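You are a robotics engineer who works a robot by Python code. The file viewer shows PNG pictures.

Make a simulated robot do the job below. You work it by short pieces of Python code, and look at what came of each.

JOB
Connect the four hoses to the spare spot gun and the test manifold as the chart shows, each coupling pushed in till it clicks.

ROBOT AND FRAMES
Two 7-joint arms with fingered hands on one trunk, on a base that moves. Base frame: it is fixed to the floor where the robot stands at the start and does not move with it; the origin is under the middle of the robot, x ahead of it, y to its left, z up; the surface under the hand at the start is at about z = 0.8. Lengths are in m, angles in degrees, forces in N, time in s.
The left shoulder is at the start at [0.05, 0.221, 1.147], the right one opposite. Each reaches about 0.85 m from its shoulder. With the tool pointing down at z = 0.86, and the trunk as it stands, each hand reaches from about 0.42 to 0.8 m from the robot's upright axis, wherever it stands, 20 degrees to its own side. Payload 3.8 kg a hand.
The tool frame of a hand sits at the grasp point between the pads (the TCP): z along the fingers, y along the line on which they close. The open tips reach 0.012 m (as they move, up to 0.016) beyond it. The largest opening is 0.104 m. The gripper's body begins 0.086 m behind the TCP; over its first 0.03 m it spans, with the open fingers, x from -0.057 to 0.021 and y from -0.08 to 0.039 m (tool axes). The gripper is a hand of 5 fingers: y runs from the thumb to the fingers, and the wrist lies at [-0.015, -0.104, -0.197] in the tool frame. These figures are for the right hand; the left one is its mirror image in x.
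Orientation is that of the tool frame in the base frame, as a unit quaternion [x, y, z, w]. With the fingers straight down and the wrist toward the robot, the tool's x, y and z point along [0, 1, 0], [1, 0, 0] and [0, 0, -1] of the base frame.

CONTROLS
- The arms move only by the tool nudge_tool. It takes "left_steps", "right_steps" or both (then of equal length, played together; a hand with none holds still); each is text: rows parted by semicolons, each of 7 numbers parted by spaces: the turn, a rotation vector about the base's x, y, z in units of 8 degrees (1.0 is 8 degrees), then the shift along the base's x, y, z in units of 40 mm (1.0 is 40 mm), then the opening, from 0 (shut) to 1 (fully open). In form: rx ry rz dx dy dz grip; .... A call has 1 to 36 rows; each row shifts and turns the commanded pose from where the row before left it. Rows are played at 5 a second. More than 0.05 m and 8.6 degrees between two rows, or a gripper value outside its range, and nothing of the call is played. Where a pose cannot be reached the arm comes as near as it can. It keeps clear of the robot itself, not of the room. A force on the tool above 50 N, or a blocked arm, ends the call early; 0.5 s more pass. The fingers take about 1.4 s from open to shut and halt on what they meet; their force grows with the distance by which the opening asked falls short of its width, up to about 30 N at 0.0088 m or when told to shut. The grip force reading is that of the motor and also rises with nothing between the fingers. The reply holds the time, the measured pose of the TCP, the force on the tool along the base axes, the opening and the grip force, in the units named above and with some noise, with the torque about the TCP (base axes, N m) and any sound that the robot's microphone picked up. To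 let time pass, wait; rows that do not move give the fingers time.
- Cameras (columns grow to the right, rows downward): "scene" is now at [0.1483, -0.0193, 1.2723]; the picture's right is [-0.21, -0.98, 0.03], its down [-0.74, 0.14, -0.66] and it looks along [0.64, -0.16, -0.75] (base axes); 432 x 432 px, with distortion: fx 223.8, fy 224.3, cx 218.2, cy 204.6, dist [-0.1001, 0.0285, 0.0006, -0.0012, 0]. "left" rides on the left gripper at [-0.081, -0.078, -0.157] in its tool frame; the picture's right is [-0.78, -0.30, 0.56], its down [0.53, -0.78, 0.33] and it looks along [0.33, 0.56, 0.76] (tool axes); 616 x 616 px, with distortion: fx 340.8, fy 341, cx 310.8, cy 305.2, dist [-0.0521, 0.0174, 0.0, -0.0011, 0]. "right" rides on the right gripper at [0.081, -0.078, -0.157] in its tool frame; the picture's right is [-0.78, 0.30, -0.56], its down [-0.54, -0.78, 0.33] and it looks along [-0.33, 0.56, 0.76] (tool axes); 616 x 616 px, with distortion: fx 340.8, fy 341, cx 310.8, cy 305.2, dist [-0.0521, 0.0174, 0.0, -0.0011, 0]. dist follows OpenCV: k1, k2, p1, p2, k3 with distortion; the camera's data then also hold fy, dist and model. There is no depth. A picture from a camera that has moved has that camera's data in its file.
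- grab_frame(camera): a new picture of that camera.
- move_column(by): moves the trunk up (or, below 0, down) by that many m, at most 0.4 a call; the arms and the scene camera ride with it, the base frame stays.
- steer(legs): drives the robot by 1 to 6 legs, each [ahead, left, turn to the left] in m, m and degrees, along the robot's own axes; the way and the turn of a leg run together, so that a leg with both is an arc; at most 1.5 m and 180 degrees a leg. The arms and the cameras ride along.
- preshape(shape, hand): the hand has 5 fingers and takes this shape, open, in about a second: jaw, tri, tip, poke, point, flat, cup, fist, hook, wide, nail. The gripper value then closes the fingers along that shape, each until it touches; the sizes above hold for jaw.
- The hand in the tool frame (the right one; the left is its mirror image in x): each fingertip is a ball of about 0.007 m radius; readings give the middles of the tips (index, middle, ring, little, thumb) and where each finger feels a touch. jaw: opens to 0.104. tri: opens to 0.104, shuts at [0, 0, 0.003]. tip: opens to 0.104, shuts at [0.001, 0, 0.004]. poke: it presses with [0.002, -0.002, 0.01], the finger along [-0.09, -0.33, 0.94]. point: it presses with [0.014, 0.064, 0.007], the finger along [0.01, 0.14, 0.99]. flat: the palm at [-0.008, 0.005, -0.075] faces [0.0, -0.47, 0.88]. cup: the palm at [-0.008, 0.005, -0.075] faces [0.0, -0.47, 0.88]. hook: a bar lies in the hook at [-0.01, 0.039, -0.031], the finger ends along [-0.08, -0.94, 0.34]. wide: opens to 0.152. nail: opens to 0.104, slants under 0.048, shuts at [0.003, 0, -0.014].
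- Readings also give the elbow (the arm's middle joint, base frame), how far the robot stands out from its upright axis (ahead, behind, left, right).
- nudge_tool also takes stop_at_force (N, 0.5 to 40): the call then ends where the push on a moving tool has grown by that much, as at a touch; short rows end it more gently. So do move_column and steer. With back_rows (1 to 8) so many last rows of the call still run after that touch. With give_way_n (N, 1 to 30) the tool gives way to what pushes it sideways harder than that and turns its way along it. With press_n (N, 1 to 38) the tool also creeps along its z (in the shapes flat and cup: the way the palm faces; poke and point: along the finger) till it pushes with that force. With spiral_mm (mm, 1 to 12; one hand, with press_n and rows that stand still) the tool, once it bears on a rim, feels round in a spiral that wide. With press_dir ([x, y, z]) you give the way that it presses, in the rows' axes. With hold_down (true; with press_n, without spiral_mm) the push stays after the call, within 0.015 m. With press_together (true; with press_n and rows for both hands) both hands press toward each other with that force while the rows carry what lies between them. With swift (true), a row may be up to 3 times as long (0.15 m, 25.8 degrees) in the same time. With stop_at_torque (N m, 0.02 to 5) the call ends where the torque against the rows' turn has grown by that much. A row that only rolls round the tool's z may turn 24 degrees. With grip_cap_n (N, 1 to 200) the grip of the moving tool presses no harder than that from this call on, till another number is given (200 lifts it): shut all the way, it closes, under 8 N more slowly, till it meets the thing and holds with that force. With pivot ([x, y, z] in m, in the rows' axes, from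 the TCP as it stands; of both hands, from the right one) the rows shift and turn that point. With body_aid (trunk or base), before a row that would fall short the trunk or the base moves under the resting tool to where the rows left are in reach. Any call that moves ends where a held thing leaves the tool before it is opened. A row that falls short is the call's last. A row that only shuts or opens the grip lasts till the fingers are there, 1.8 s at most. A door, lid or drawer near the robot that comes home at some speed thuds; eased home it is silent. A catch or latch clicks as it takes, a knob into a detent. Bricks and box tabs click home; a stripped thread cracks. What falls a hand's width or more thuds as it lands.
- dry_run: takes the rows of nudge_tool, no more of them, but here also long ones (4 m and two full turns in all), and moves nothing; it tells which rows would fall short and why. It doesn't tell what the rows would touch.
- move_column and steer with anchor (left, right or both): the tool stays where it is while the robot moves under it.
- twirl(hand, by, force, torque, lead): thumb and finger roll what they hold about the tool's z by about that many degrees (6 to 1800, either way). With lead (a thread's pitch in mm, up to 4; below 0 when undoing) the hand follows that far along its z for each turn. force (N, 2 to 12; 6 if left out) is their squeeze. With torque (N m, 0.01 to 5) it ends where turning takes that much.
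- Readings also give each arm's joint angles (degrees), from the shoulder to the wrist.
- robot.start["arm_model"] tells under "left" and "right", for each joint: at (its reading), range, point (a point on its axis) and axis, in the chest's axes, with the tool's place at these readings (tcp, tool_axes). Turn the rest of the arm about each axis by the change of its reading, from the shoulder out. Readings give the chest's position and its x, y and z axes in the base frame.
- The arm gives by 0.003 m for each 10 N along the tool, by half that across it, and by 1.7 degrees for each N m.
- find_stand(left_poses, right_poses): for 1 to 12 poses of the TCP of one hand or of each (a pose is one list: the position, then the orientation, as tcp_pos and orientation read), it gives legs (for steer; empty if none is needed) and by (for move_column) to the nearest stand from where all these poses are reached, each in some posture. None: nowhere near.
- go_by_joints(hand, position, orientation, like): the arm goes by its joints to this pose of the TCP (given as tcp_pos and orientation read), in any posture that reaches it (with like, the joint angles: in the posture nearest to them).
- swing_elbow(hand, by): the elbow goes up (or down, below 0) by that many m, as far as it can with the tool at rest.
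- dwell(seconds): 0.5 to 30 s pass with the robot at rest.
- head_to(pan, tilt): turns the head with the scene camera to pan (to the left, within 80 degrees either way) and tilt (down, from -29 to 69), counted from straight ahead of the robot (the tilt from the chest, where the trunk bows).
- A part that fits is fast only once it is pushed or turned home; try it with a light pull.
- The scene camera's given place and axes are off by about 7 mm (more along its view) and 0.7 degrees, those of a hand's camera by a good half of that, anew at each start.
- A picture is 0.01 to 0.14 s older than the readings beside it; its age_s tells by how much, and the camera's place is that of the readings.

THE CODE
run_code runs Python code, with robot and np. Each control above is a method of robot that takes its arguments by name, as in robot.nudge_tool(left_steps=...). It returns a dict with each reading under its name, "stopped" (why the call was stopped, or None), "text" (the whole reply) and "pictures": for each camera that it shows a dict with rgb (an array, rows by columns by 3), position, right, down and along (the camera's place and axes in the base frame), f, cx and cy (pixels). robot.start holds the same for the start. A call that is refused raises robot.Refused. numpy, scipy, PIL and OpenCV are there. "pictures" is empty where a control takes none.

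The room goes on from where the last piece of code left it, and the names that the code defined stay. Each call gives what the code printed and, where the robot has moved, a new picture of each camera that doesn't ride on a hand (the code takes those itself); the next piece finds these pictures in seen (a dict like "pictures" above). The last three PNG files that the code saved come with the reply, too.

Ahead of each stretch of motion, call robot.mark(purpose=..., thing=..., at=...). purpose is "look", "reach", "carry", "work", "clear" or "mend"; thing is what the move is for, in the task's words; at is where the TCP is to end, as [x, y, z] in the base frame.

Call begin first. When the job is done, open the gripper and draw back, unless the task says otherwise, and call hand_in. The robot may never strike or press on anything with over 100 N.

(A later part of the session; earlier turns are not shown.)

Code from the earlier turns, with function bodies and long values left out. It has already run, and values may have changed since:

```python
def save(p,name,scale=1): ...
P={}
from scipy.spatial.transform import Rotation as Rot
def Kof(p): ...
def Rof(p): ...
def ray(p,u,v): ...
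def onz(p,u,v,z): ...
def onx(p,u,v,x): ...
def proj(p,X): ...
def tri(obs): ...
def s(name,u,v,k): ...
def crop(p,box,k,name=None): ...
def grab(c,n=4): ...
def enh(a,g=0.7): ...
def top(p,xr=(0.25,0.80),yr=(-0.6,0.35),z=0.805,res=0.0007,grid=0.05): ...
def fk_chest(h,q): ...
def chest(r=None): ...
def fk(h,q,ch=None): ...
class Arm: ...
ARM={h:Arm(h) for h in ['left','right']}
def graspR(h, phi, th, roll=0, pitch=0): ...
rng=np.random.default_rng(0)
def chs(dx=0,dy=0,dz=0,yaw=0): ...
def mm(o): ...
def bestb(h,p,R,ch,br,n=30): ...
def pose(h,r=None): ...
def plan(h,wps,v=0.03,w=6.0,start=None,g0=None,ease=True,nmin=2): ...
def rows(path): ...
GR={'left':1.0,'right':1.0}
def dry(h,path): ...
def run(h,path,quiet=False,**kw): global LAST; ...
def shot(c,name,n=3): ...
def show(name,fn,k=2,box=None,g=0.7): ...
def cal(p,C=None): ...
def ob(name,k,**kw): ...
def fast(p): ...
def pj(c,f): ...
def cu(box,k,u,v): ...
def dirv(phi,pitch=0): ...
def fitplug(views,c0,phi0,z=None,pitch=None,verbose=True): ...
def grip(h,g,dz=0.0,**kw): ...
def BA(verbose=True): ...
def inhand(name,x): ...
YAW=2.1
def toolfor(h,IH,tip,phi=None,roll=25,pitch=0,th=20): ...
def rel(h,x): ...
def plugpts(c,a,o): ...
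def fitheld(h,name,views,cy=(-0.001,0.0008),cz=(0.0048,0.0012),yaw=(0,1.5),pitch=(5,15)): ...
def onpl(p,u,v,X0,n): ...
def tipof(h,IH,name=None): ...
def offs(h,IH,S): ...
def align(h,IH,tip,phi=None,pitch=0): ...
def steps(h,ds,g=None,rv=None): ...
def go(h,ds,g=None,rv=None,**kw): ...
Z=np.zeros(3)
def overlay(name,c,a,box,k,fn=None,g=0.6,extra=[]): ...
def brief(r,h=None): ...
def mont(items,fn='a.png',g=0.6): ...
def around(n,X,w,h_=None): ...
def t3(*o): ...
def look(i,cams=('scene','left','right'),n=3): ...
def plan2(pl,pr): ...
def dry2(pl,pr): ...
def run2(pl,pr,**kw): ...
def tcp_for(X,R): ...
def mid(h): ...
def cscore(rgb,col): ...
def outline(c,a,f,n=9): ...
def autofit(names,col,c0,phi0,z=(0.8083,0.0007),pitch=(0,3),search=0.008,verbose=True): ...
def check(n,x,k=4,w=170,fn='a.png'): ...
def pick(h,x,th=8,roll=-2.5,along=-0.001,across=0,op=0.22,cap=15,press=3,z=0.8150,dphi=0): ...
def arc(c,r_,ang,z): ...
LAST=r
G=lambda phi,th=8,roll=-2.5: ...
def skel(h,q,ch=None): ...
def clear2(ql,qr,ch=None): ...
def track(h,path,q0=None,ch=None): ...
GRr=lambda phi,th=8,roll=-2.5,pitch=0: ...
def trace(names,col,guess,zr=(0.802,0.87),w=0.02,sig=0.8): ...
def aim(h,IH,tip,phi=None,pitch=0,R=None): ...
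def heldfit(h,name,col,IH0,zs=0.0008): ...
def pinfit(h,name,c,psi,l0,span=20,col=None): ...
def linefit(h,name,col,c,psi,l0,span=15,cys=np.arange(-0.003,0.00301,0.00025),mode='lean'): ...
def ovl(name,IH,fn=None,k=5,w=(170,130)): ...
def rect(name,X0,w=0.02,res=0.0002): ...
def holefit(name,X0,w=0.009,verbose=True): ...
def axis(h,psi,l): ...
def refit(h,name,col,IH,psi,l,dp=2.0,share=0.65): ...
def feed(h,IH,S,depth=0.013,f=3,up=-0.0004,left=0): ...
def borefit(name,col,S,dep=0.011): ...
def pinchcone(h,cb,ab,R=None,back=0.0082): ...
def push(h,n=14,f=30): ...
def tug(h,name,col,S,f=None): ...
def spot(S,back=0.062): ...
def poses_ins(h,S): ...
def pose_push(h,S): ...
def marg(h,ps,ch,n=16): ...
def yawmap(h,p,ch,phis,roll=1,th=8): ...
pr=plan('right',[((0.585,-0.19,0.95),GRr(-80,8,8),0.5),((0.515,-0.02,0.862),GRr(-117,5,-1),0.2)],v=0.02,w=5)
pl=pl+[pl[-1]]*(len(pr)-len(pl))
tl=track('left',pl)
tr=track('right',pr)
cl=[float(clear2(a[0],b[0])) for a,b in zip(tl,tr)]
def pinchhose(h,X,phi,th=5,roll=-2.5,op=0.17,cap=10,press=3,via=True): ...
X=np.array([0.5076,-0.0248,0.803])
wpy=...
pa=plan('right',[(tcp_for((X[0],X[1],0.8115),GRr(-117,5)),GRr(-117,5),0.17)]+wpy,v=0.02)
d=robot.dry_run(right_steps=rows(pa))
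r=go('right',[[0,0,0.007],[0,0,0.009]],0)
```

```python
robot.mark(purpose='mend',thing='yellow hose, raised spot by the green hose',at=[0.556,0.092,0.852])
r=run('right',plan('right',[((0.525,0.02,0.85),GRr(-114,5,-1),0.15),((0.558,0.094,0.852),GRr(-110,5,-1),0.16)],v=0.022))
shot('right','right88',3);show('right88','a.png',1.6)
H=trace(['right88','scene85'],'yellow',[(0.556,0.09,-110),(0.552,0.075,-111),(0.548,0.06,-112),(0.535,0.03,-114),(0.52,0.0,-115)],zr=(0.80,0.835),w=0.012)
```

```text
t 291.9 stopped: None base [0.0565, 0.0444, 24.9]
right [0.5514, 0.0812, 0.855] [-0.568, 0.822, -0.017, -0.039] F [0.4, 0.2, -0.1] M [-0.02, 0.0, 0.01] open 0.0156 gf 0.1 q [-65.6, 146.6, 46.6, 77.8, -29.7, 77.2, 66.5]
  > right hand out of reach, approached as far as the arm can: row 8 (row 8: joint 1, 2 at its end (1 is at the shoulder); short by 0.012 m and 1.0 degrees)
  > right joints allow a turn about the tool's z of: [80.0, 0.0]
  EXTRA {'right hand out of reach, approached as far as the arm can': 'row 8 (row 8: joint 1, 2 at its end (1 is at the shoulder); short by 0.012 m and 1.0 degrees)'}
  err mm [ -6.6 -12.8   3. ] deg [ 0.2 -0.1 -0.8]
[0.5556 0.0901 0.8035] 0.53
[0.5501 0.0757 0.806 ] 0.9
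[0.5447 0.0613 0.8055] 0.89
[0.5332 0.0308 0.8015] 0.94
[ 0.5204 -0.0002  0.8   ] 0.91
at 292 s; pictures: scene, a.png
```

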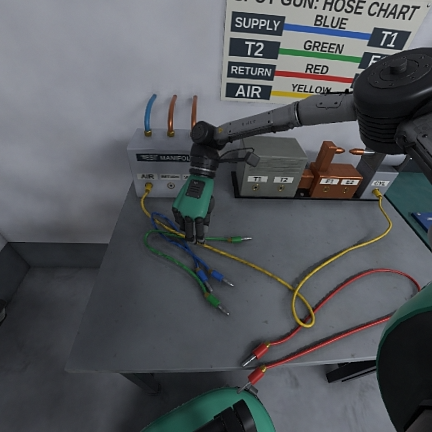

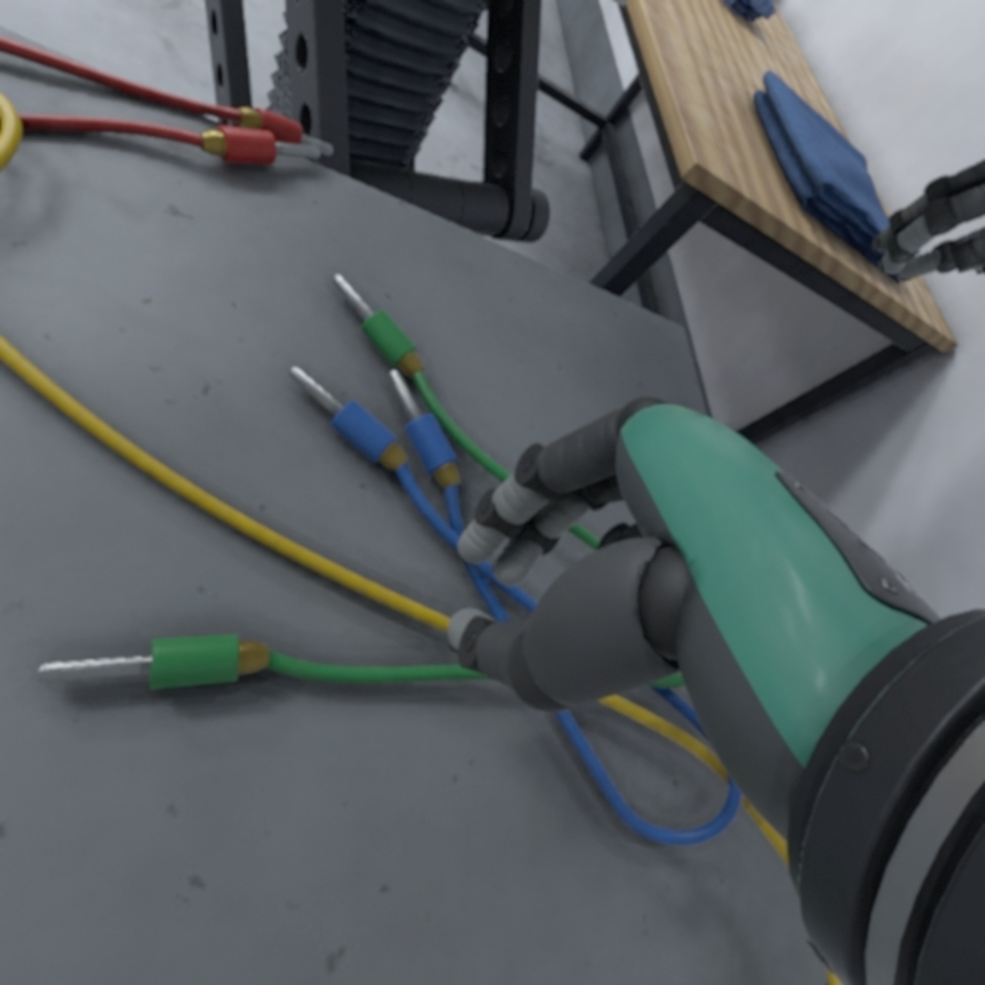

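```python
ch=chest()
for p,R in [(pose('right')[0],pose('right')[1]),((0.551,0.078,0.813),GRr(-111,5)),((0.66,0.06,0.88),GRr(-85,5,20)),((0.582,-0.005,0.813),GRr(-85,8)),((0.685,-0.155,0.813),GRr(2,8,0))]:
    A=ARM['right'];Q0=np.stack([rng.uniform(a,b,300) for a,b in [(-60,160),(-10,140),(-140,140),(20,130),(-150,150),(20,110),(-160,160)]],1)
    Q,e,pts=A.ik(np.array(p),R,Q0,ch,it=60);k=(e<0.002)&(Q[:,5]>0);Q=Q[k];el=pts[k][:,3];m=A.margin(Q);o=np.argsort(el[:,2])
    print(np.round(p,3))
    for i in o[::max(1,len(o)//9)]: print('   ',Q[i].round().astype(int).tolist(),'margin',int(m[i]),'elbow',el[i].round(2))
print(LAST['right_elbow'])
```

```text
[0.551 0.081 0.855]
    [59, 32, -44, 78, -89, 113, 87] margin 2 elbow [ 0.45 -0.17  1.  ]
    [59, 33, -45, 78, -88, 113, 87] margin 2 elbow [ 0.45 -0.17  1.  ]
    [61, 34, -47, 78, -86, 111, 87] margin 3 elbow [ 0.45 -0.18  1.01]
    [63, 35, -51, 78, -84, 109, 87] margin 5 elbow [ 0.45 -0.18  1.01]
    [65, 37, -55, 78, -81, 107, 86] margin 7 elbow [ 0.46 -0.19  1.03]
    [73, 40, -67, 78, -73, 101, 85] margin 13 elbow [ 0.47 -0.19  1.05]
    [87, 42, -90, 78, -60, 92, 81] margin 22 elbow [ 0.48 -0.2   1.1 ]
    [104, 39, -115, 78, -44, 83, 74] margin 31 elbow [ 0.49 -0.18  1.16]
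    [116, 32, -136, 78, -27, 77, 65] margin 10 elbow [ 0.48 -0.16  1.2 ]
[0.551 0.078 0.813]
    [54, 29, -40, 73, -95, 113, 82] margin 2 elbow [ 0.44 -0.16  0.98]
    [55, 30, -43, 73, -93, 112, 82] margin 3 elbow [ 0.44 -0.17  0.98]
    [58, 33, -49, 73, -88, 108, 82] margin 6 elbow [ 0.45 -0.18  1.  ]
    [60, 34, -53, 73, -85, 106, 82] margin 8 elbow [ 0.45 -0.18  1.  ]
    [65, 37, -62, 73, -79, 102, 81] margin 13 elbow [ 0.46 -0.19  1.02]
    [73, 39, -74, 73, -71, 96, 80] margin 18 elbow [ 0.47 -0.19  1.05]
    [83, 40, -90, 73, -60, 90, 77] margin 24 elbow [ 0.48 -0.19  1.08]
    [98, 38, -115, 73, -44, 82, 70] margin 32 elbow [ 0.49 -0.18  1.13]
    [106, 34, -128, 73, -34, 78, 65] margin 18 elbow [ 0.49 -0.16  1.16]
    [113, 28, -143, 73, -20, 74, 58] margin 3 elbow [ 0.49 -0.13  1.19]
[0.66 0.06 0.88]
    [76, 32, -59, 69, -103, 113, 55] margin 2 elbow [ 0.48 -0.15  1.06]
    [76, 32, -60, 69, -103, 113, 55] margin 2 elbow [ 0.48 -0.15  1.06]
    [76, 33, -61, 69, -102, 112, 55] margin 2 elbow [ 0.48 -0.16  1.06]
    [79, 34, -66, 69, -99, 110, 55] margin 4 elbow [ 0.48 -0.16  1.07]
    [82, 35, -71, 69, -95, 108, 56] margin 7 elbow [ 0.48 -0.16  1.08]
    [85, 35, -76, 69, -91, 106, 56] margin 9 elbow [ 0.48 -0.16  1.09]
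    [89, 36, -84, 69, -86, 102, 56] margin 12 elbow [ 0.49 -0.16  1.11]
    [92, 36, -88, 69, -83, 100, 55] margin 14 elbow [ 0.49 -0.17  1.12]
    [101, 36, -102, 69, -73, 94, 54] margin 20 elbow [ 0.49 -0.16  1.15]
    [116, 29, -130, 69, -53, 83, 48] margin 17 elbow [ 0.48 -0.14  1.21]
[ 0.582 -0.005  0.813]
    [76, 40, -78, 68, -80, 113, 53] margin 2 elbow [ 0.47 -0.19  1.06]
    [76, 40, -78, 68, -80, 113, 53] margin 2 elbow [ 0.47 -0.19  1.06]
    [81, 41, -87, 68, -74, 109, 52] margin 5 elbow [ 0.48 -0.19  1.08]
    [92, 40, -106, 68, -63, 102, 49] margin 12 elbow [ 0.48 -0.18  1.11]
    [108, 32, -137, 68, -41, 91, 41] margin 10 elbow [ 0.49 -0.15  1.17]
    [109, -21, 139, 68, 44, 93, -6] margin 2 elbow [0.41 0.06 1.18]
    [109, -21, 139, 68, 44, 93, -6] margin 2 elbow [0.41 0.06 1.18]
    [111, 29, -142, 68, -37, 89, 39] margin 4 elbow [ 0.49 -0.14  1.18]
    [111, -19, 143, 68, 41, 91, -4] margin 4 elbow [0.42 0.05 1.19]
    [112, -18, 145, 68, 39, 90, -3] margin 2 elbow [0.42 0.05 1.19]
[ 0.685 -0.155  0.813]
    [31, 6, 13, 93, 140, 109, -95] margin 5 elbow [ 0.34 -0.11  0.89]
    [30, 13, 7, 93, 149, 113, -89] margin 2 elbow [ 0.34 -0.14  0.89]
    [39, -14, 32, 93, 116, 94, -107] margin 8 elbow [ 0.33 -0.01  0.91]
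    [48, 56, -46, 93, -147, 112, -45] margin 2 elbow [ 0.41 -0.29  1.02]
    [88, 63, -99, 93, -123, 99, -31] margin 16 elbow [ 0.44 -0.29  1.11]
    [-64, 126, 42, 93, -106, 85, -25] margin 2 elbow [ 0.46 -0.26  1.18]
    [120, 51, -145, 93, -102, 82, -24] margin 2 elbow [ 0.46 -0.25  1.2 ]
    [-56, 133, 28, 93, -98, 77, -23] margin 10 elbow [ 0.46 -0.24  1.21]
    [-53, 137, 23, 93, -94, 74, -23] margin 10 elbow [ 0.46 -0.22  1.23]
    [-50, 145, 13, 93, -85, 66, -23] margin 2 elbow [ 0.47 -0.19  1.25]
[0.4861, -0.1569, 1.1973]
at 292 s; pictures: none, as the robot has not moved
```

```python
def jpath(h,qa,qb):
    c,C=chest();Q=np.linspace(qa,qb,21);p,R,pts,_=ARM[h].fk(Q);p=c+p@C.T;pts=c+pts@C.T;d=p[-1]-p[0];L=np.linalg.norm(d)
    t=np.clip((p-p[0])@d/max(L*L,1e-9),0,1);dev=np.linalg.norm(p-p[0]-t[:,None]*d,axis=1).max()
    print('  dev %.3f'%dev,'tcp min',p.min(0).round(2),'max',p.max(0).round(2),'wrist max x %.2f min z %.2f'%(pts[:,5,0].max(),pts[:,5,2].min()),'len %.2f'%np.linalg.norm(np.diff(p,axis=0),axis=1).sum())
q0=np.array(LAST['right_joint angles'])
pe,Re=np.array([0.553,0.07,0.90]),GRr(-111,5,0)
qe=ARM['right'].ik(pe,Re,np.array([[90,42,-95,80,-57,90,80.]]),ch)[0][0];print(qe.round());jpath('right',q0,qe)
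for pm,ph_ in [((0.52,-0.10,0.93),-105),((0.48,-0.15,0.95),-100),((0.50,-0.22,0.96),-95),((0.44,-0.12,0.95),-105)]:
    pa=plan('right',[(pm,GRr(ph_,5,10),0.16)]);qm=track('right',pa)[-1][0];print(pm,qm.round());jpath('right',qm,qe)
    qn=ARM['right'].ik(np.array(pm)+[0,0.05,0],GRr(ph_,5,10),np.array([[70,70,-70,100,-60,90,70.]]),ch)[0][0];print('   near',qn.round());jpath('right',qm,qn)
```

```text
[ 95.  45. -93.  81. -56.  94.  83.]
  dev 0.348 tcp min [ 0.55 -0.27  0.84] max [0.66 0.08 0.96] wrist max x 0.71 min z 1.00 len 0.82
(0.52, -0.1, 0.93) [-30. 113.  29. 111. -53.  87.  69.]
  dev 0.067 tcp min [ 0.52 -0.16  0.86] max [0.55 0.07 0.93] wrist max x 0.67 min z 1.03 len 0.34
   near [ 80.  68. -70. 109. -69. 104.  85.]
  dev 0.065 tcp min [ 0.51 -0.17  0.91] max [ 0.53 -0.05  0.94] wrist max x 0.60 min z 1.11 len 0.20
(0.48, -0.15, 0.95) [-15.  91.  25. 121. -64. 105.  72.]
  dev 0.040 tcp min [ 0.48 -0.15  0.88] max [0.55 0.07 0.95] wrist max x 0.66 min z 1.05 len 0.27
   near [ 80.  80. -68. 120. -65. 106.  81.]
  dev 0.008 tcp min [ 0.48 -0.15  0.94] max [ 0.48 -0.1   0.95] wrist max x 0.56 min z 1.15 len 0.05
(0.5, -0.22, 0.96) [-64.  84.  88. 116. -70. 113.  57.]
  dev 0.073 tcp min [ 0.52 -0.21  0.88] max [0.55 0.07 1.01] wrist max x 0.66 min z 1.04 len 0.38
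   near [ 79.  89. -67. 117. -66. 111.  65.]
  dev 0.017 tcp min [ 0.5  -0.2   0.96] max [ 0.53 -0.16  1.01] wrist max x 0.57 min z 1.17 len 0.08
(0.44, -0.12, 0.95) [-12.  90.  23. 129. -62. 101.  84.]
  dev 0.033 tcp min [ 0.44 -0.12  0.89] max [0.55 0.07 0.95] wrist max x 0.66 min z 1.06 len 0.25
   near [ 79.  79. -67. 128. -63. 100.  93.]
  dev 0.005 tcp min [ 0.44 -0.12  0.95] max [ 0.44 -0.07  0.95] wrist max x 0.52 min z 1.15 len 0.05
at 292 s; pictures: none, as the robot has not moved
```

```python
robot.mark(purpose='mend',thing='right arm posture, for the yellow hose',at=[0.553,0.07,0.90])
r=run('right',plan('right',[((0.495,-0.085,0.94),GRr(-106,5,8),0.16)],v=0.03))
jpath('right',np.array(r['right_joint angles']),qe)
r=robot.go_by_joints(hand='right',position=pe.tolist(),orientation=Rot.from_matrix(Re).as_quat().tolist(),like=qe.tolist());brief(r,'right')
shot('right','right89',3)
H=trace(['right88','right89'],'yellow',[(0.552,0.075,-111),(0.548,0.06,-112),(0.535,0.03,-114),(0.52,0.0,-115)],zr=(0.795,0.835),w=0.012)
show('right89','a.png',1.6)
```

```text
t 294.0 stopped: None base [0.0565, 0.0444, 24.9]
right [0.495, -0.0848, 0.9374] [-0.596, 0.799, -0.082, 0.006] F [0.6, -0.4, 0.2] M [-0.01, 0.0, 0.0] open 0.0156 gf 0.1 q [-30.0, 112.0, 30.5, 114.4, -50.7, 86.7, 73.8]
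  > right joints allow a turn about the tool's z of: [90.0, -140.0]
  err mm [ 0.   0.2 -2.6] deg [-0.1  0.1 -0.2]
  dev 0.070 tcp min [ 0.5  -0.14  0.87] max [0.55 0.07 0.94] wrist max x 0.66 min z 1.03 len 0.32
t 298.2 stopped: None base [0.0565, 0.0444, 24.9]
right [0.553, 0.0699, 0.9008] [-0.564, 0.824, -0.026, -0.035] F [0.2, -0.1, 0.5] M [-0.01, 0.04, 0.02] open 0.0156 gf 0.1 q [92.4, 45.2, -90.5, 81.3, -57.2, 94.5, 83.8]
[0.5464 0.0772 0.795 ] 0.9
[0.5417 0.0625 0.795 ] 0.88
[0.531  0.0318 0.795 ] 0.94
[0.5189 0.0005 0.795 ] 0.92
at 298 s; pictures: scene, a.png
```

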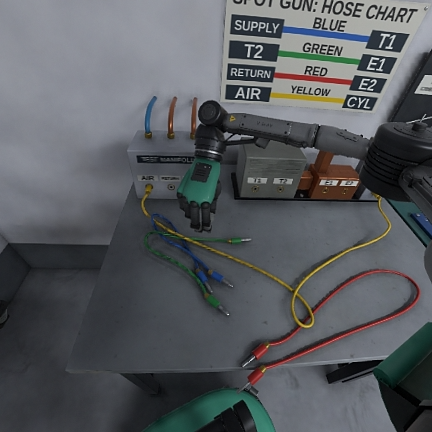

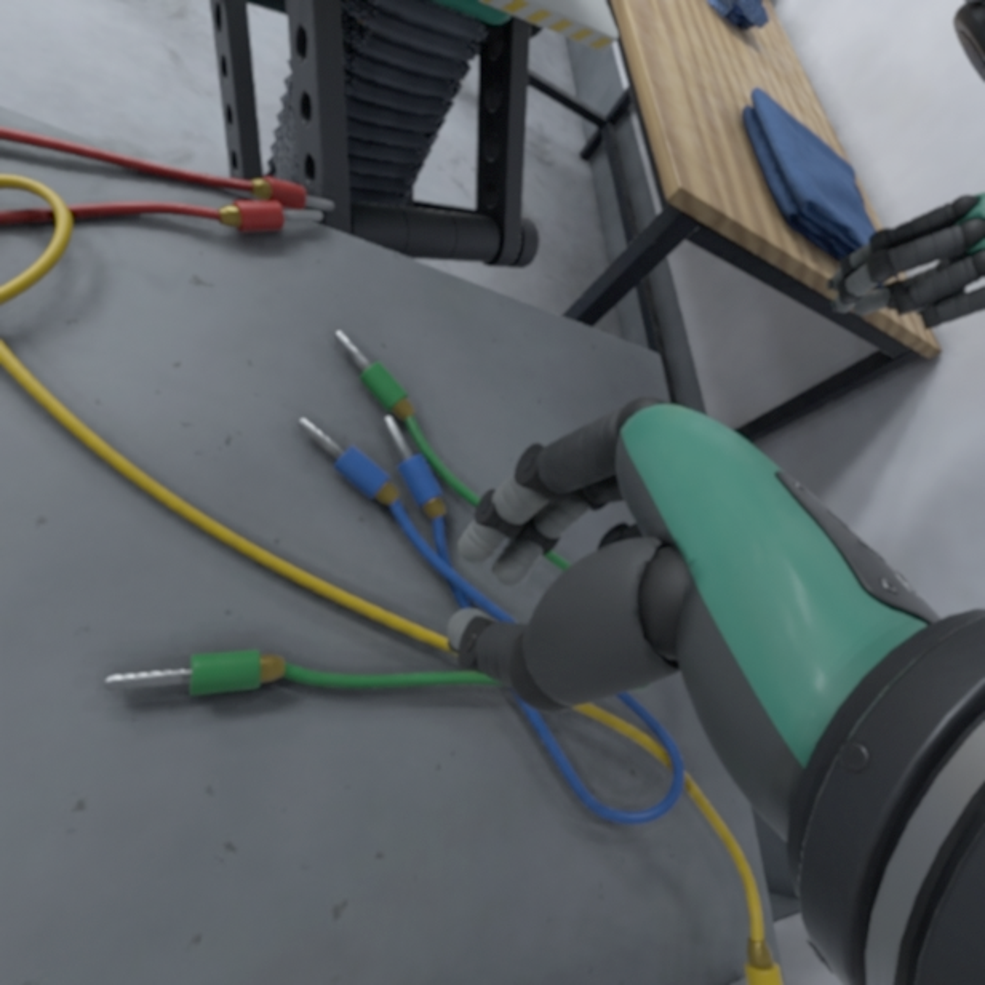

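```python
def pinchhose(h,X,phi,th=5,roll=-2.5,op=0.15,cap=9,via=True):
    R=graspR(h,phi,th,roll);tg=np.array(X)-R@np.array([0,-0.001,0.0045])
    wp=[(tg+[0,0,0.016],R,op),(tg+[0,0,0.001],R,op)] if via else [(tg,R,op)]
    r=run(h,plan(h,wp,v=0.011,w=4),quiet=True);e=tg-pose(h)[0];print('stop',r['stopped'],'err',(e*1e3).round(1),r[h+'_contact_force'])
    r=robot.nudge_tool(**{h+'_steps':steps(h,[e*0.8],op-0.02)+'; '+steps(h,[Z,Z,Z],0)},grip_cap_n=cap);GR[h]=0;brief(r,h);print(r[h+'_fingertips'],mid(h));return r
robot.mark(purpose='reach',thing='yellow hose, where it pins the green hose',at=[0.554,0.085,0.813])
r=pinchhose('right',(0.5548,0.085,0.8085),-110,op=0.14)
shot('right','right90',1);mont([('right90',(200,290,400,450),5)],'a.png',g=0.5)
```

```text
stop None err [-1.1 -1.  -1.4] [1.1, -0.4, 5.6]
t 302.2 stopped: None base [0.0565, 0.0444, 24.9]
right [0.5539, 0.0845, 0.8141] [-0.574, 0.817, -0.005, -0.049] F [0.7, -0.6, 2.2] M [-0.02, -0.03, -0.01] open 0.0 gf 9.6 q [83.8, 38.1, -92.3, 70.2, -59.3, 90.5, 74.8]
  > left_mean force: [0.17, -0.25, 0.14]
  > right_mean force: [-0.8, 0.08, 3.43]
  > right_touch: [-, [-0.0131, 0.0025, 0.0127], -, -, [0.0013, -0.017, 0.0131]]
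  > right joints allow a turn about the tool's z of: [80.0, -260.0]
[[0.0088, 0.0037, 0.0046], [-0.0097, 0.0059, 0.004], [-0.0253, -0.0069, -0.0562], [-0.0354, -0.0079, -0.0625], [-0.0002, -0.0127, 0.0039]] [0.5564 0.0787 0.81  ]
at 302 s; pictures: scene, a.png
```

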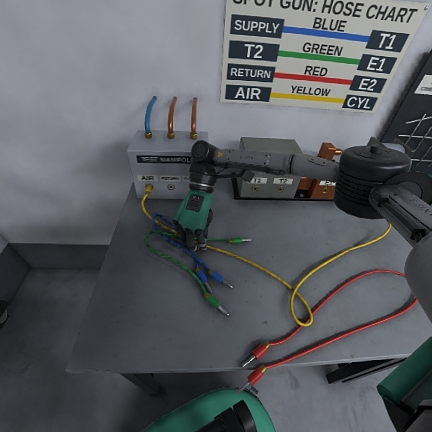

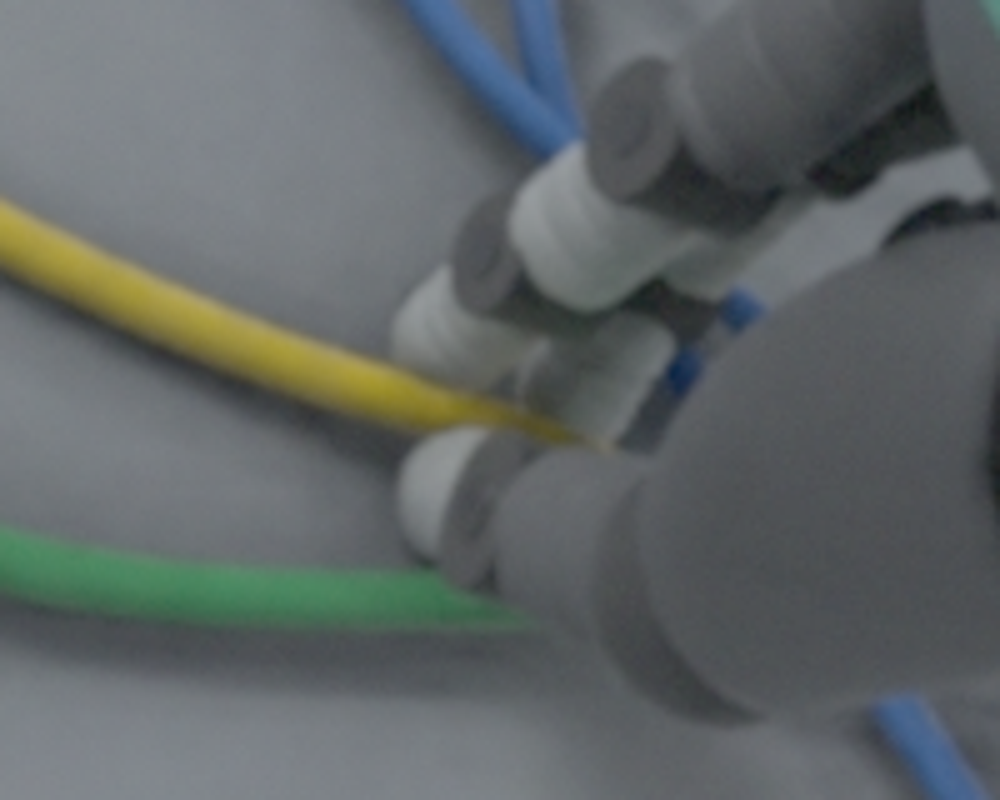

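```python
wpy=[((0.56,0.085,0.845),GRr(-108,8,2),0),((0.61,0.088,0.878),GRr(-95,12,12),0),((0.668,0.08,0.868),GRr(-78,12,22),0)]
pa=plan('right',wpy,v=0.016,w=4)
d=robot.dry_run(right_steps=rows(pa));print(d['text'][:200])
if 'every row is in reach' in d['text']:
    robot.mark(purpose='carry',thing='yellow hose, off the green hose',at=[0.668,0.08,0.868])
    r=run('right',pa);print(r['right_fingertips'])
    look(91,('right','scene'),2);show('right91','a.png',1.6);show('scene91','b.png',2.2)
```

```text
every row is in reach
right fingertips at the last pose, as now bent (base frame): [[0.667, 0.069, 0.863], [0.664, 0.087, 0.858], [0.647, 0.114, 0.917], [0.644, 0.125, 0.921], [0.681, 0.081, 0.868]]
t 305.8 stopped: None base [0.0565, 0.0444, 24.9]
right [0.6671, 0.0792, 0.8671] [0.747, -0.629, 0.2, -0.081] F [-0.2, -0.3, -0.3] M [-0.03, -0.02, -0.01] open 0.0 gf 9.5 q [96.3, 27.8, -99.5, 61.9, -81.9, 98.1, 52.6]
  > right joints allow a turn about the tool's z of: [110.0, -240.0]
  err mm [-0.9 -0.8 -0.9] deg [-0.3  0.1  0.1]
[[0.0088, 0.0037, 0.0046], [-0.0096, 0.0057, 0.005], [-0.0258, -0.0052, -0.0659], [-0.0371, -0.0052, -0.0701], [0.0008, -0.013, 0.0035]]
at 306 s; pictures: scene, a.png, b.png
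```

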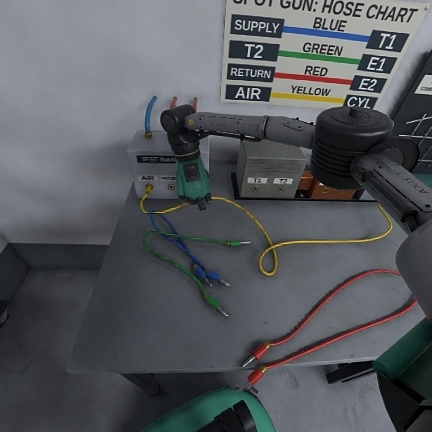

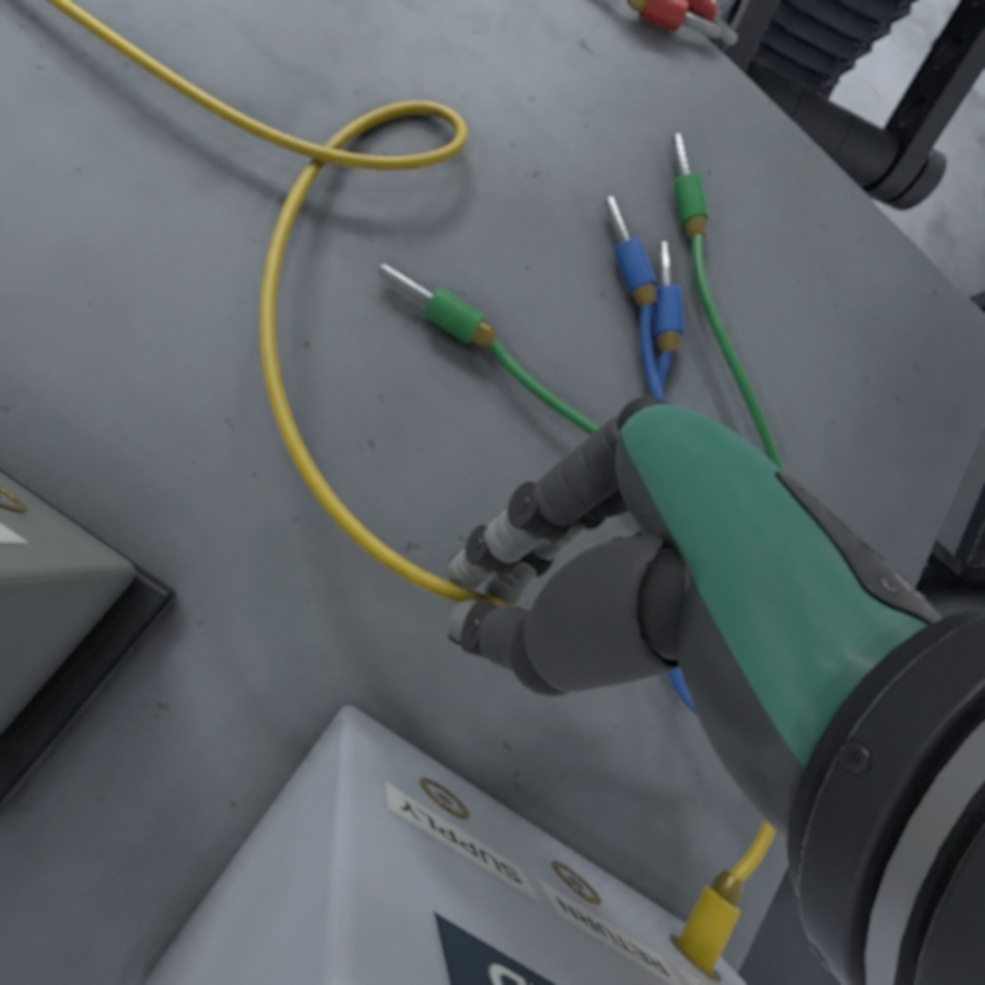

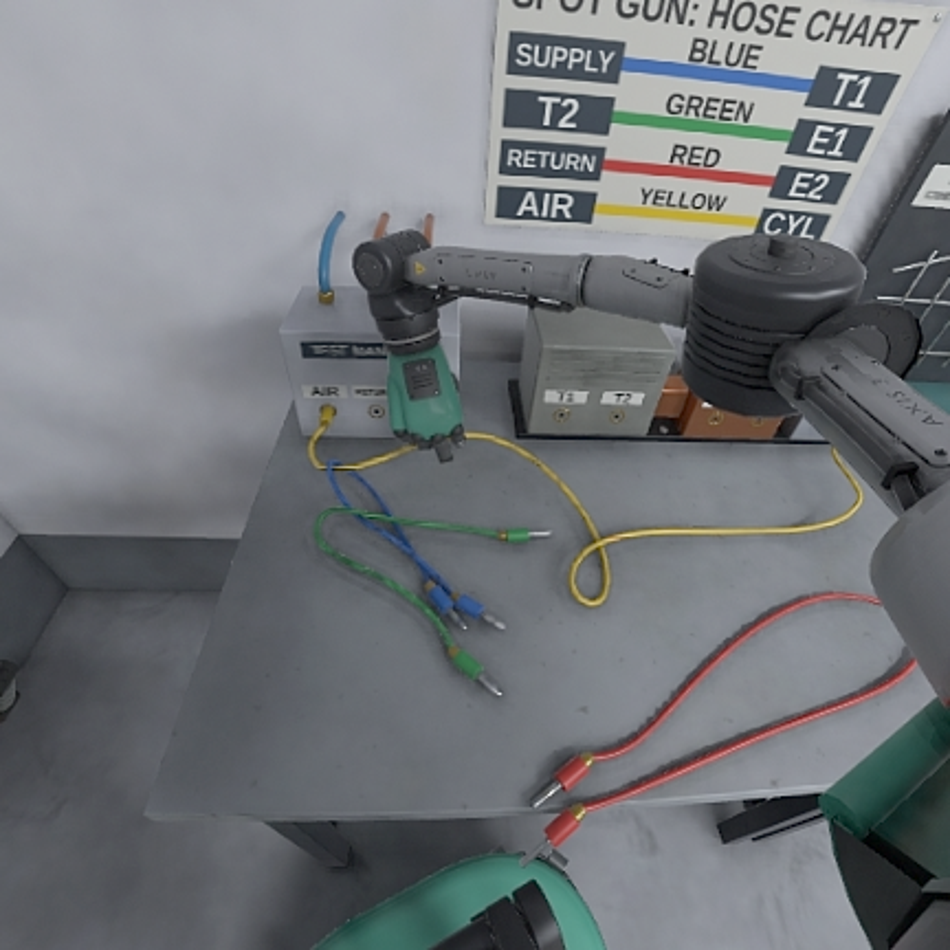

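```python
robot.mark(purpose='carry',thing='yellow hose, off the green hose',at=[0.628,0.082,0.818])
r=run('right',plan('right',[((0.645,0.08,0.835),GRr(-82,8,12),0),((0.628,0.082,0.8175),GRr(-86,5,4),0)],v=0.012,w=4))
robot.mark(purpose='clear',thing='yellow hose',at=[0.60,0.03,0.87])
r=go('right',[Z],0.28)
r=run('right',plan('right',[((0.627,0.08,0.842),GRr(-86,6,4),0.28),((0.578,0.008,0.868),GRr(-86,8,0),0.24)],v=0.02))
look(92,('right','scene'),3);show('right92','a.png',1.6);top(cal(P['scene92']),(0.30,0.78),(-0.45,0.3),0.804,0.00075).save('b.png')
```

```text
t 307.7 stopped: None base [0.0565, 0.0444, 24.9]
right [0.628, 0.0825, 0.8155] [0.728, -0.683, 0.057, 0.002] F [-0.7, -0.2, 0.0] M [-0.04, -0.01, -0.01] open 0.0 gf 9.3 q [87.5, 23.0, -95.3, 46.1, -70.6, 103.1, 46.4]
  > right joints allow a turn about the tool's z of: [110.0, -230.0]
  err mm [ 0.   0.5 -2. ] deg [ 0.1 -0.3 -0.2]
t 309.1 stopped: None base [0.0565, 0.0444, 24.9]
right [0.6283, 0.0824, 0.8159] [0.728, -0.683, 0.057, 0.001] F [-0.2, -0.3, -0.6] M [-0.03, 0.01, 0.01] open 0.031 gf 0.1 q [87.6, 23.1, -95.3, 46.2, -70.7, 103.0, 46.4]
  > left_mean force: [-0.03, -0.03, 0.0]
  > right_mean force: [-0.56, -0.3, -0.44]
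  > right joints allow a turn about the tool's z of: [110.0, -230.0]
t 311.1 stopped: None base [0.0565, 0.0444, 24.9]
right [0.5797, 0.0091, 0.8694] [0.731, -0.678, 0.051, 0.048] F [0.0, -0.5, -0.7] M [0.02, 0.02, 0.02] open 0.0259 gf 0.1 q [92.1, 42.2, -96.0, 74.4, -65.7, 107.3, 57.3]
  > right joints allow a turn about the tool's z of: [110.0, -240.0]
  err mm [1.7 1.1 1.4] deg [-0.   0.1  0.3]
at 311 s; pictures: scene, a.png, b.png
```

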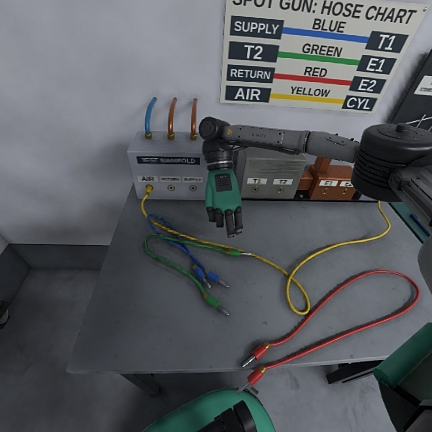

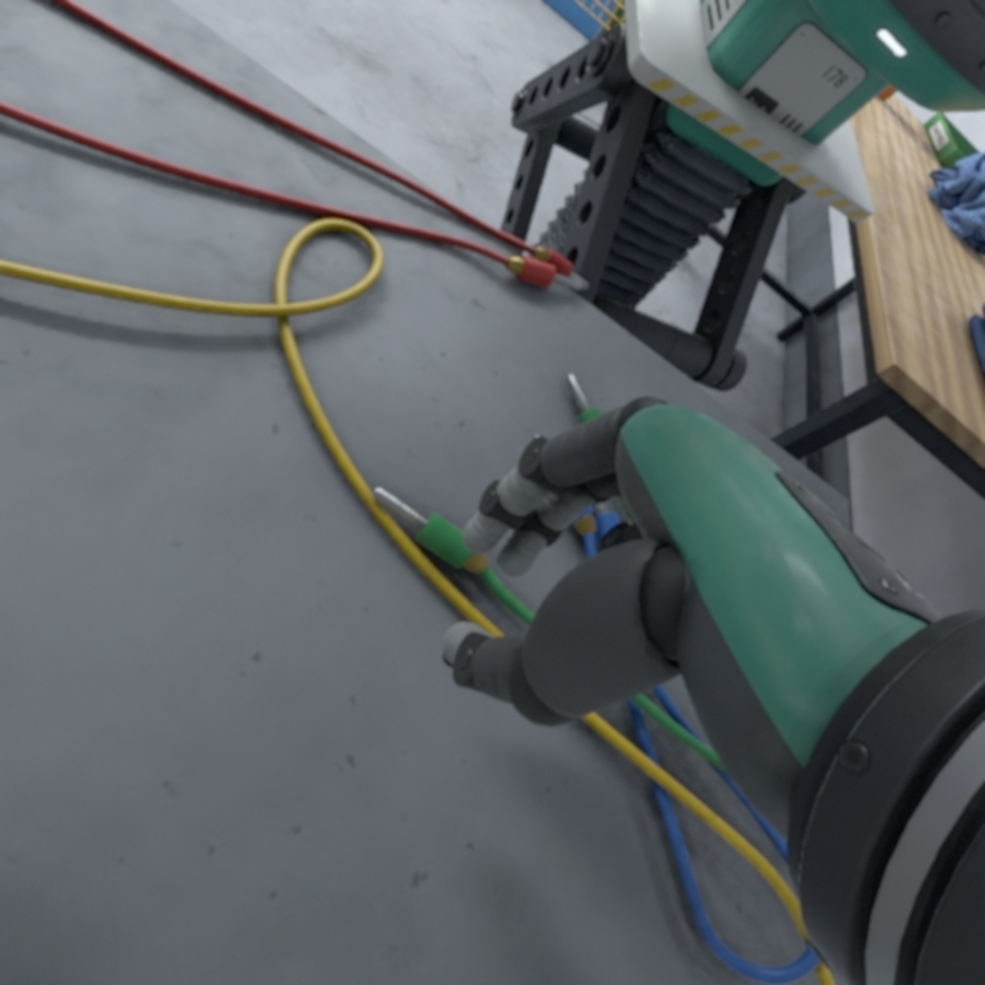

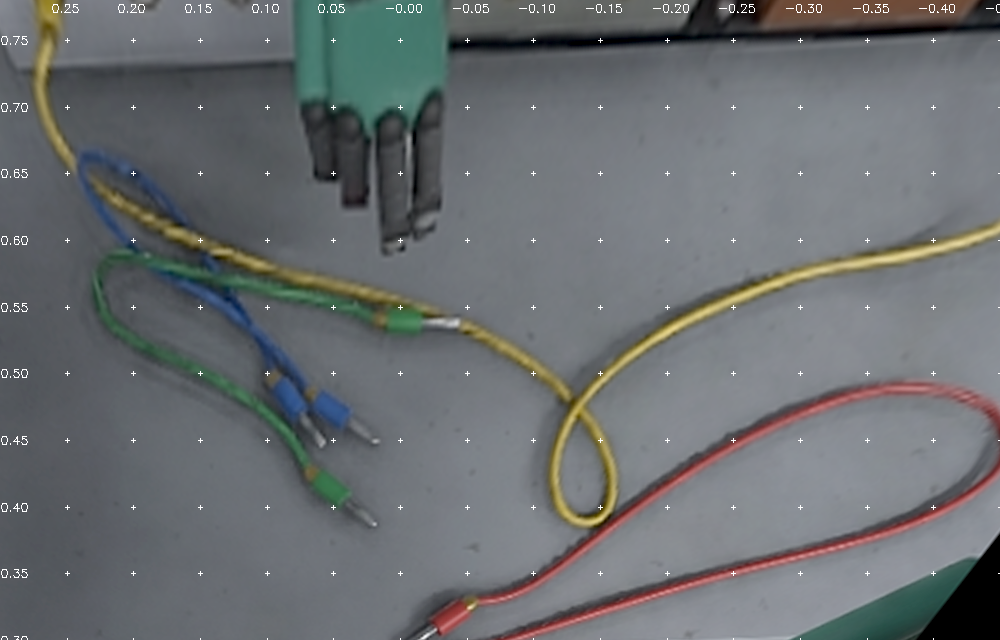

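```python
xg1=autofit(['right92','scene92'],'green',(0.537,-0.003,0.8085),-95,z=(0.8088,0.001),pitch=(1,3),search=0.006);check('right92',xg1,k=6,w=130,fn='a.png')
a=dirv(xg1[3]);n=np.cross([0,0,1],a);R=GRr(xg1[3],8,0);c0_=np.array([xg1[0],xg1[1],0])-a*0.004
p1=c0_+[0,0,0.8215];p2=c0_-n*0.032+[0,0,0.8205]
robot.mark(purpose='reach',thing='green hose coupling (first end)',at=p2.tolist())
r=run('right',plan('right',[(p1+[0,0,0.012],R,0.24),(p1,R,0.24)],v=0.011)[:-1]+plan('right',[(p1-n*0.006,R,0.24),(p2,R,0.24)],start=(p1,R),g0=0.24,v=0.008))
shot('right','right93',2);mont([('right93',(170,270,420,470),4)],'b.png',g=0.5)
```

```text
auto [ 0.5367 -0.0026  0.8082] phi -95.0 pitch -0.9 score 47.0
t 314.2 stopped: None base [0.0565, 0.0444, 24.9]
right [0.5033, 0.0025, 0.8207] [-0.673, 0.736, -0.046, -0.053] F [0.9, 0.0, 0.2] M [0.01, -0.04, 0.02] open 0.026 gf 0.0 q [85.9, 51.6, -96.5, 92.8, -65.4, 93.8, 72.0]
  > right_touch: [-, -, -, -, [-0.0007, -0.0155, 0.0085]]
  > right joints allow a turn about the tool's z of: [90.0, -250.0]
  err mm [-1.9 -1.7  0.2] deg [-0.   0.2 -0.2]
at 314 s; pictures: scene, a.png, b.png
```

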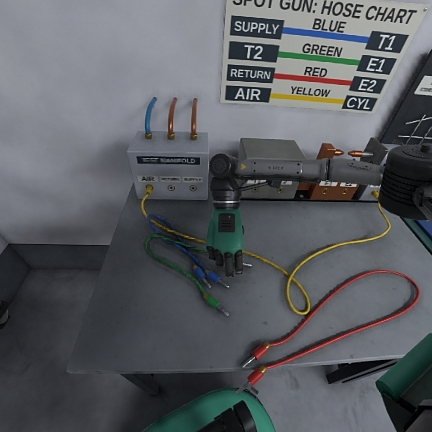

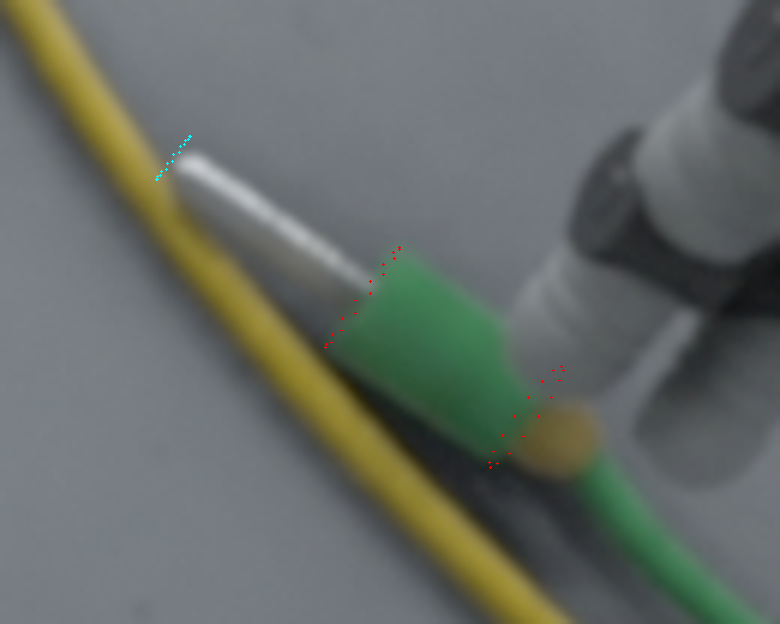

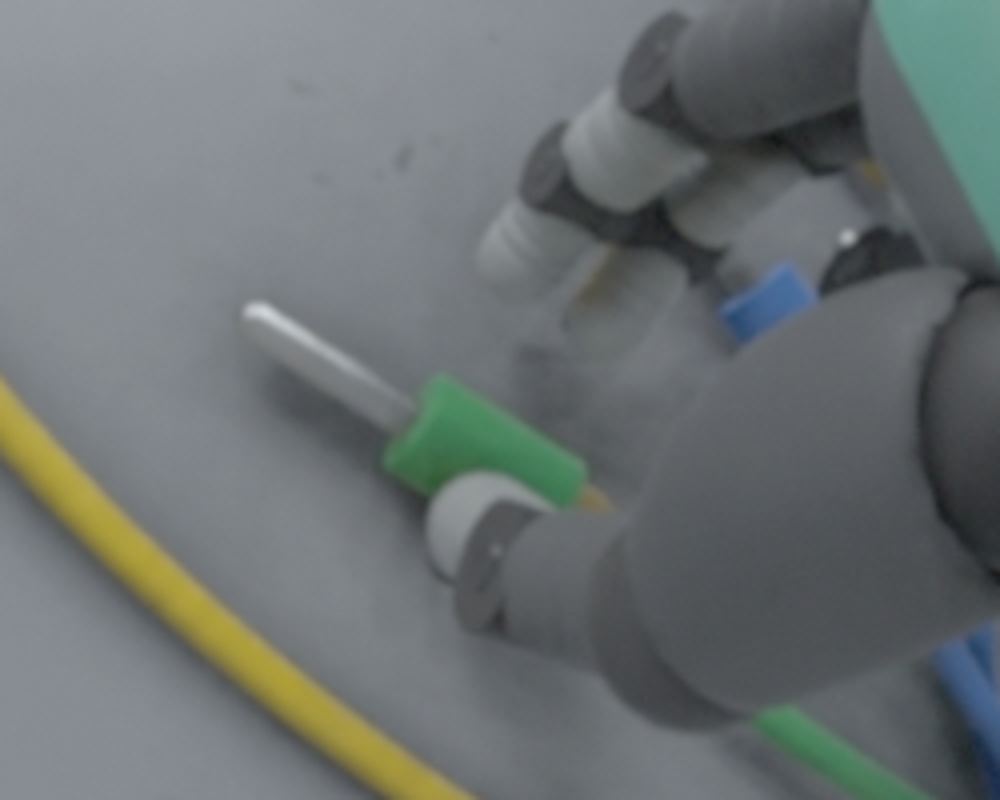

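```python
xg1=autofit(['right93'],'green',(0.511,0.0,0.8085),-97,z=(0.8084,0.0005),pitch=(0,2),search=0.004)
def touchdown(h,col,name,psi0=5,th=8,cap=14,press=3):
    r=robot.nudge_tool(**{h+'_steps':steps(h,[Z]*3,0)},press_n=press,press_dir=[0,0,-1],grip_cap_n=cap);brief(r,h);print(r[h+'_fingertips'])
    shot(h,name,1)
def tablefit(h,name,col,psi0=5):
    """in-hand pose of a coupling that lies flat in the grip"""
    tp,tR=P[name]['tool'];sx=1 if h=='right' else -1
    up=tR.T@[0,0,1.];l=np.degrees(np.arctan2(-sx*up[0]*-1,-up[2]))
    c=np.array([0,-0.002,0.0045]);c[2]+=((tp+tR@c)[2]-0.8085)/-up[2]*1.0
    a=tR@axis(h,psi0,l);x=autofit([name],col,tp+tR@c,np.degrees(np.arctan2(a[1],a[0])),z=(0.8085,0.0003),pitch=(0,0.7),search=0.002)
    c=tR.T@(x[:3]-tp);a=tR.T@dirv(x[3],0);psi=np.degrees(np.arcsin(a[1]));l=np.degrees(np.arctan2(a[2],sx*a[0]))
    IH,psi,l=linefit(h,name,col,c,psi,l,span=10,cys=np.arange(-0.0015,0.00151,0.00025),mode='yaw');print('  centre',(IH[0]*1e3).round(1));return IH,psi,l
h='right';sp=spot('T2',0.095);Re=GRr(YAW+7,8,-1.5)
wp=[((0.515,-0.008,0.838),GRr(-90,8,2),0),((0.565,-0.075,0.855),GRr(-55,8,10),0),((0.622,-0.145,0.845),GRr(-8,8,6),0),((sp[0],sp[1],0.823),Re,0),((sp[0],sp[1],0.8145),Re,0)]
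pa=plan(h,wp,v=0.022,w=7,g0=0);d=robot.dry_run(right_steps=rows(pa));print(len(pa),d['text'][:200])
if 'every row is in reach' in d['text']:
    robot.mark(purpose='reach',thing='green hose coupling (first end)',at=[float(xg1[0]),float(xg1[1]),0.814])
    r=pick(h,xg1,th=8,roll=-1.5,along=0.0,op=0.24,cap=13,press=4)
    if r['right_opening']>0.007:
        robot.mark(purpose='carry',thing='green hose coupling to T2',at=sp.tolist())
        r=run(h,plan(h,wp,v=0.022,w=7),grip_cap_n=13)
        if r['stopped'] is None: touchdown(h,'green','right94')
if 'right94' in P:
    IHt,psi,l=tablefit(h,'right94','green');offs(h,IHt,'T2');ovl('right94',IHt,'a.png');show('right94','b.png',1.6)
```

```text
auto [ 0.5101 -0.0005  0.8083] phi -101.3 pitch -0.9 score 15.9
21 every row is in reach
right fingertips at the last pose, as now bent (base frame): [[0.665, -0.173, 0.811], [0.647, -0.175, 0.809], [0.619, -0.152, 0.864], [0.606, -0.153, 0.87], [0.649, -0.134, 0.81]
stop None err [-1.2 -0.5  2.2] F [-0.1, 0.1, 1.9]
t 316.8 stopped: None base [0.0565, 0.0444, 24.9]
right [0.5091, 0.0013, 0.8126] [-0.632, 0.771, -0.035, -0.062] F [0.1, 0.5, 2.3] M [0.06, 0.03, 0.0] open 0.0144 gf 13.1 q [84.4, 52.6, -96.0, 90.2, -63.5, 91.8, 73.5]
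  > left_mean force: [0.15, -0.25, 0.37]
  > right_mean force: [-0.82, 0.33, 2.79]
  > right_touch: [[0.0077, 0.0081, 0.0049], [-0.0106, 0.0088, 0.0044], -, -, [0.0002, -0.0081, 0.0024]]
  > right joints allow a turn about the tool's z of: [90.0, -260.0]
tips along/across/up [[7.8, -13.8, 2.3], [-9.5, -15.0, 0.2], [-0.9, 12.7, 2.5]]
t 321.2 stopped: None base [0.0565, 0.0444, 24.9]
right [0.6515, -0.1571, 0.8135] [0.994, 0.08, 0.07, 0.006] F [-0.3, -0.3, 0.9] M [-0.01, 0.02, -0.02] open 0.0124 gf 12.5 q [93.6, 67.1, -109.1, 103.3, -124.6, 96.6, -29.9]
  > right_touch: [[0.0087, 0.0081, 0.0048], [-0.0092, 0.0064, 0.0031], -, -, [0.0001, -0.0077, 0.0049]]
  > right joints allow a turn about the tool's z of: [220.0, -110.0]
  err mm [-0.6 -0.7 -1. ] deg [0.2 0.1 0. ]
t 322.1 stopped: None base [0.0565, 0.0444, 24.9]
right [0.6519, -0.1562, 0.8146] [0.994, 0.079, 0.071, 0.006] F [1.7, -0.6, 3.6] M [-0.02, 0.03, -0.05] open 0.0109 gf 14.3 q [93.6, 67.1, -109.0, 103.5, -124.7, 96.6, -29.7]
  > left_mean force: [0.1, 0.12, -0.04]
  > right_mean force: [1.0, -0.43, 2.89]
  > right_touch: [[0.0095, 0.008, 0.0049], [-0.0094, 0.0068, 0.0042], -, -, [0.0003, -0.0073, 0.0033]]
  > right joints allow a turn about the tool's z of: [220.0, -110.0]
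[[0.0088, 0.0127, 0.0034], [-0.0092, 0.0114, 0.0036], [-0.0254, -0.0047, -0.0648], [-0.0371, -0.0049, -0.0716], [0.0004, -0.0136, 0.0037]]
auto [ 0.6518 -0.1572  0.8085] phi 4.3 pitch -0.0 score 13.9
  line right94: centre y 0.8 yaw 4.7 lean 8.2 score 1.47
  centre [-1.1  0.8  6.1]
tip vs socket: along -52.1 left 0.9 up -39.8  yaw 2.2 pitch 0.0
at 322 s; pictures: scene, a.png, b.png
```

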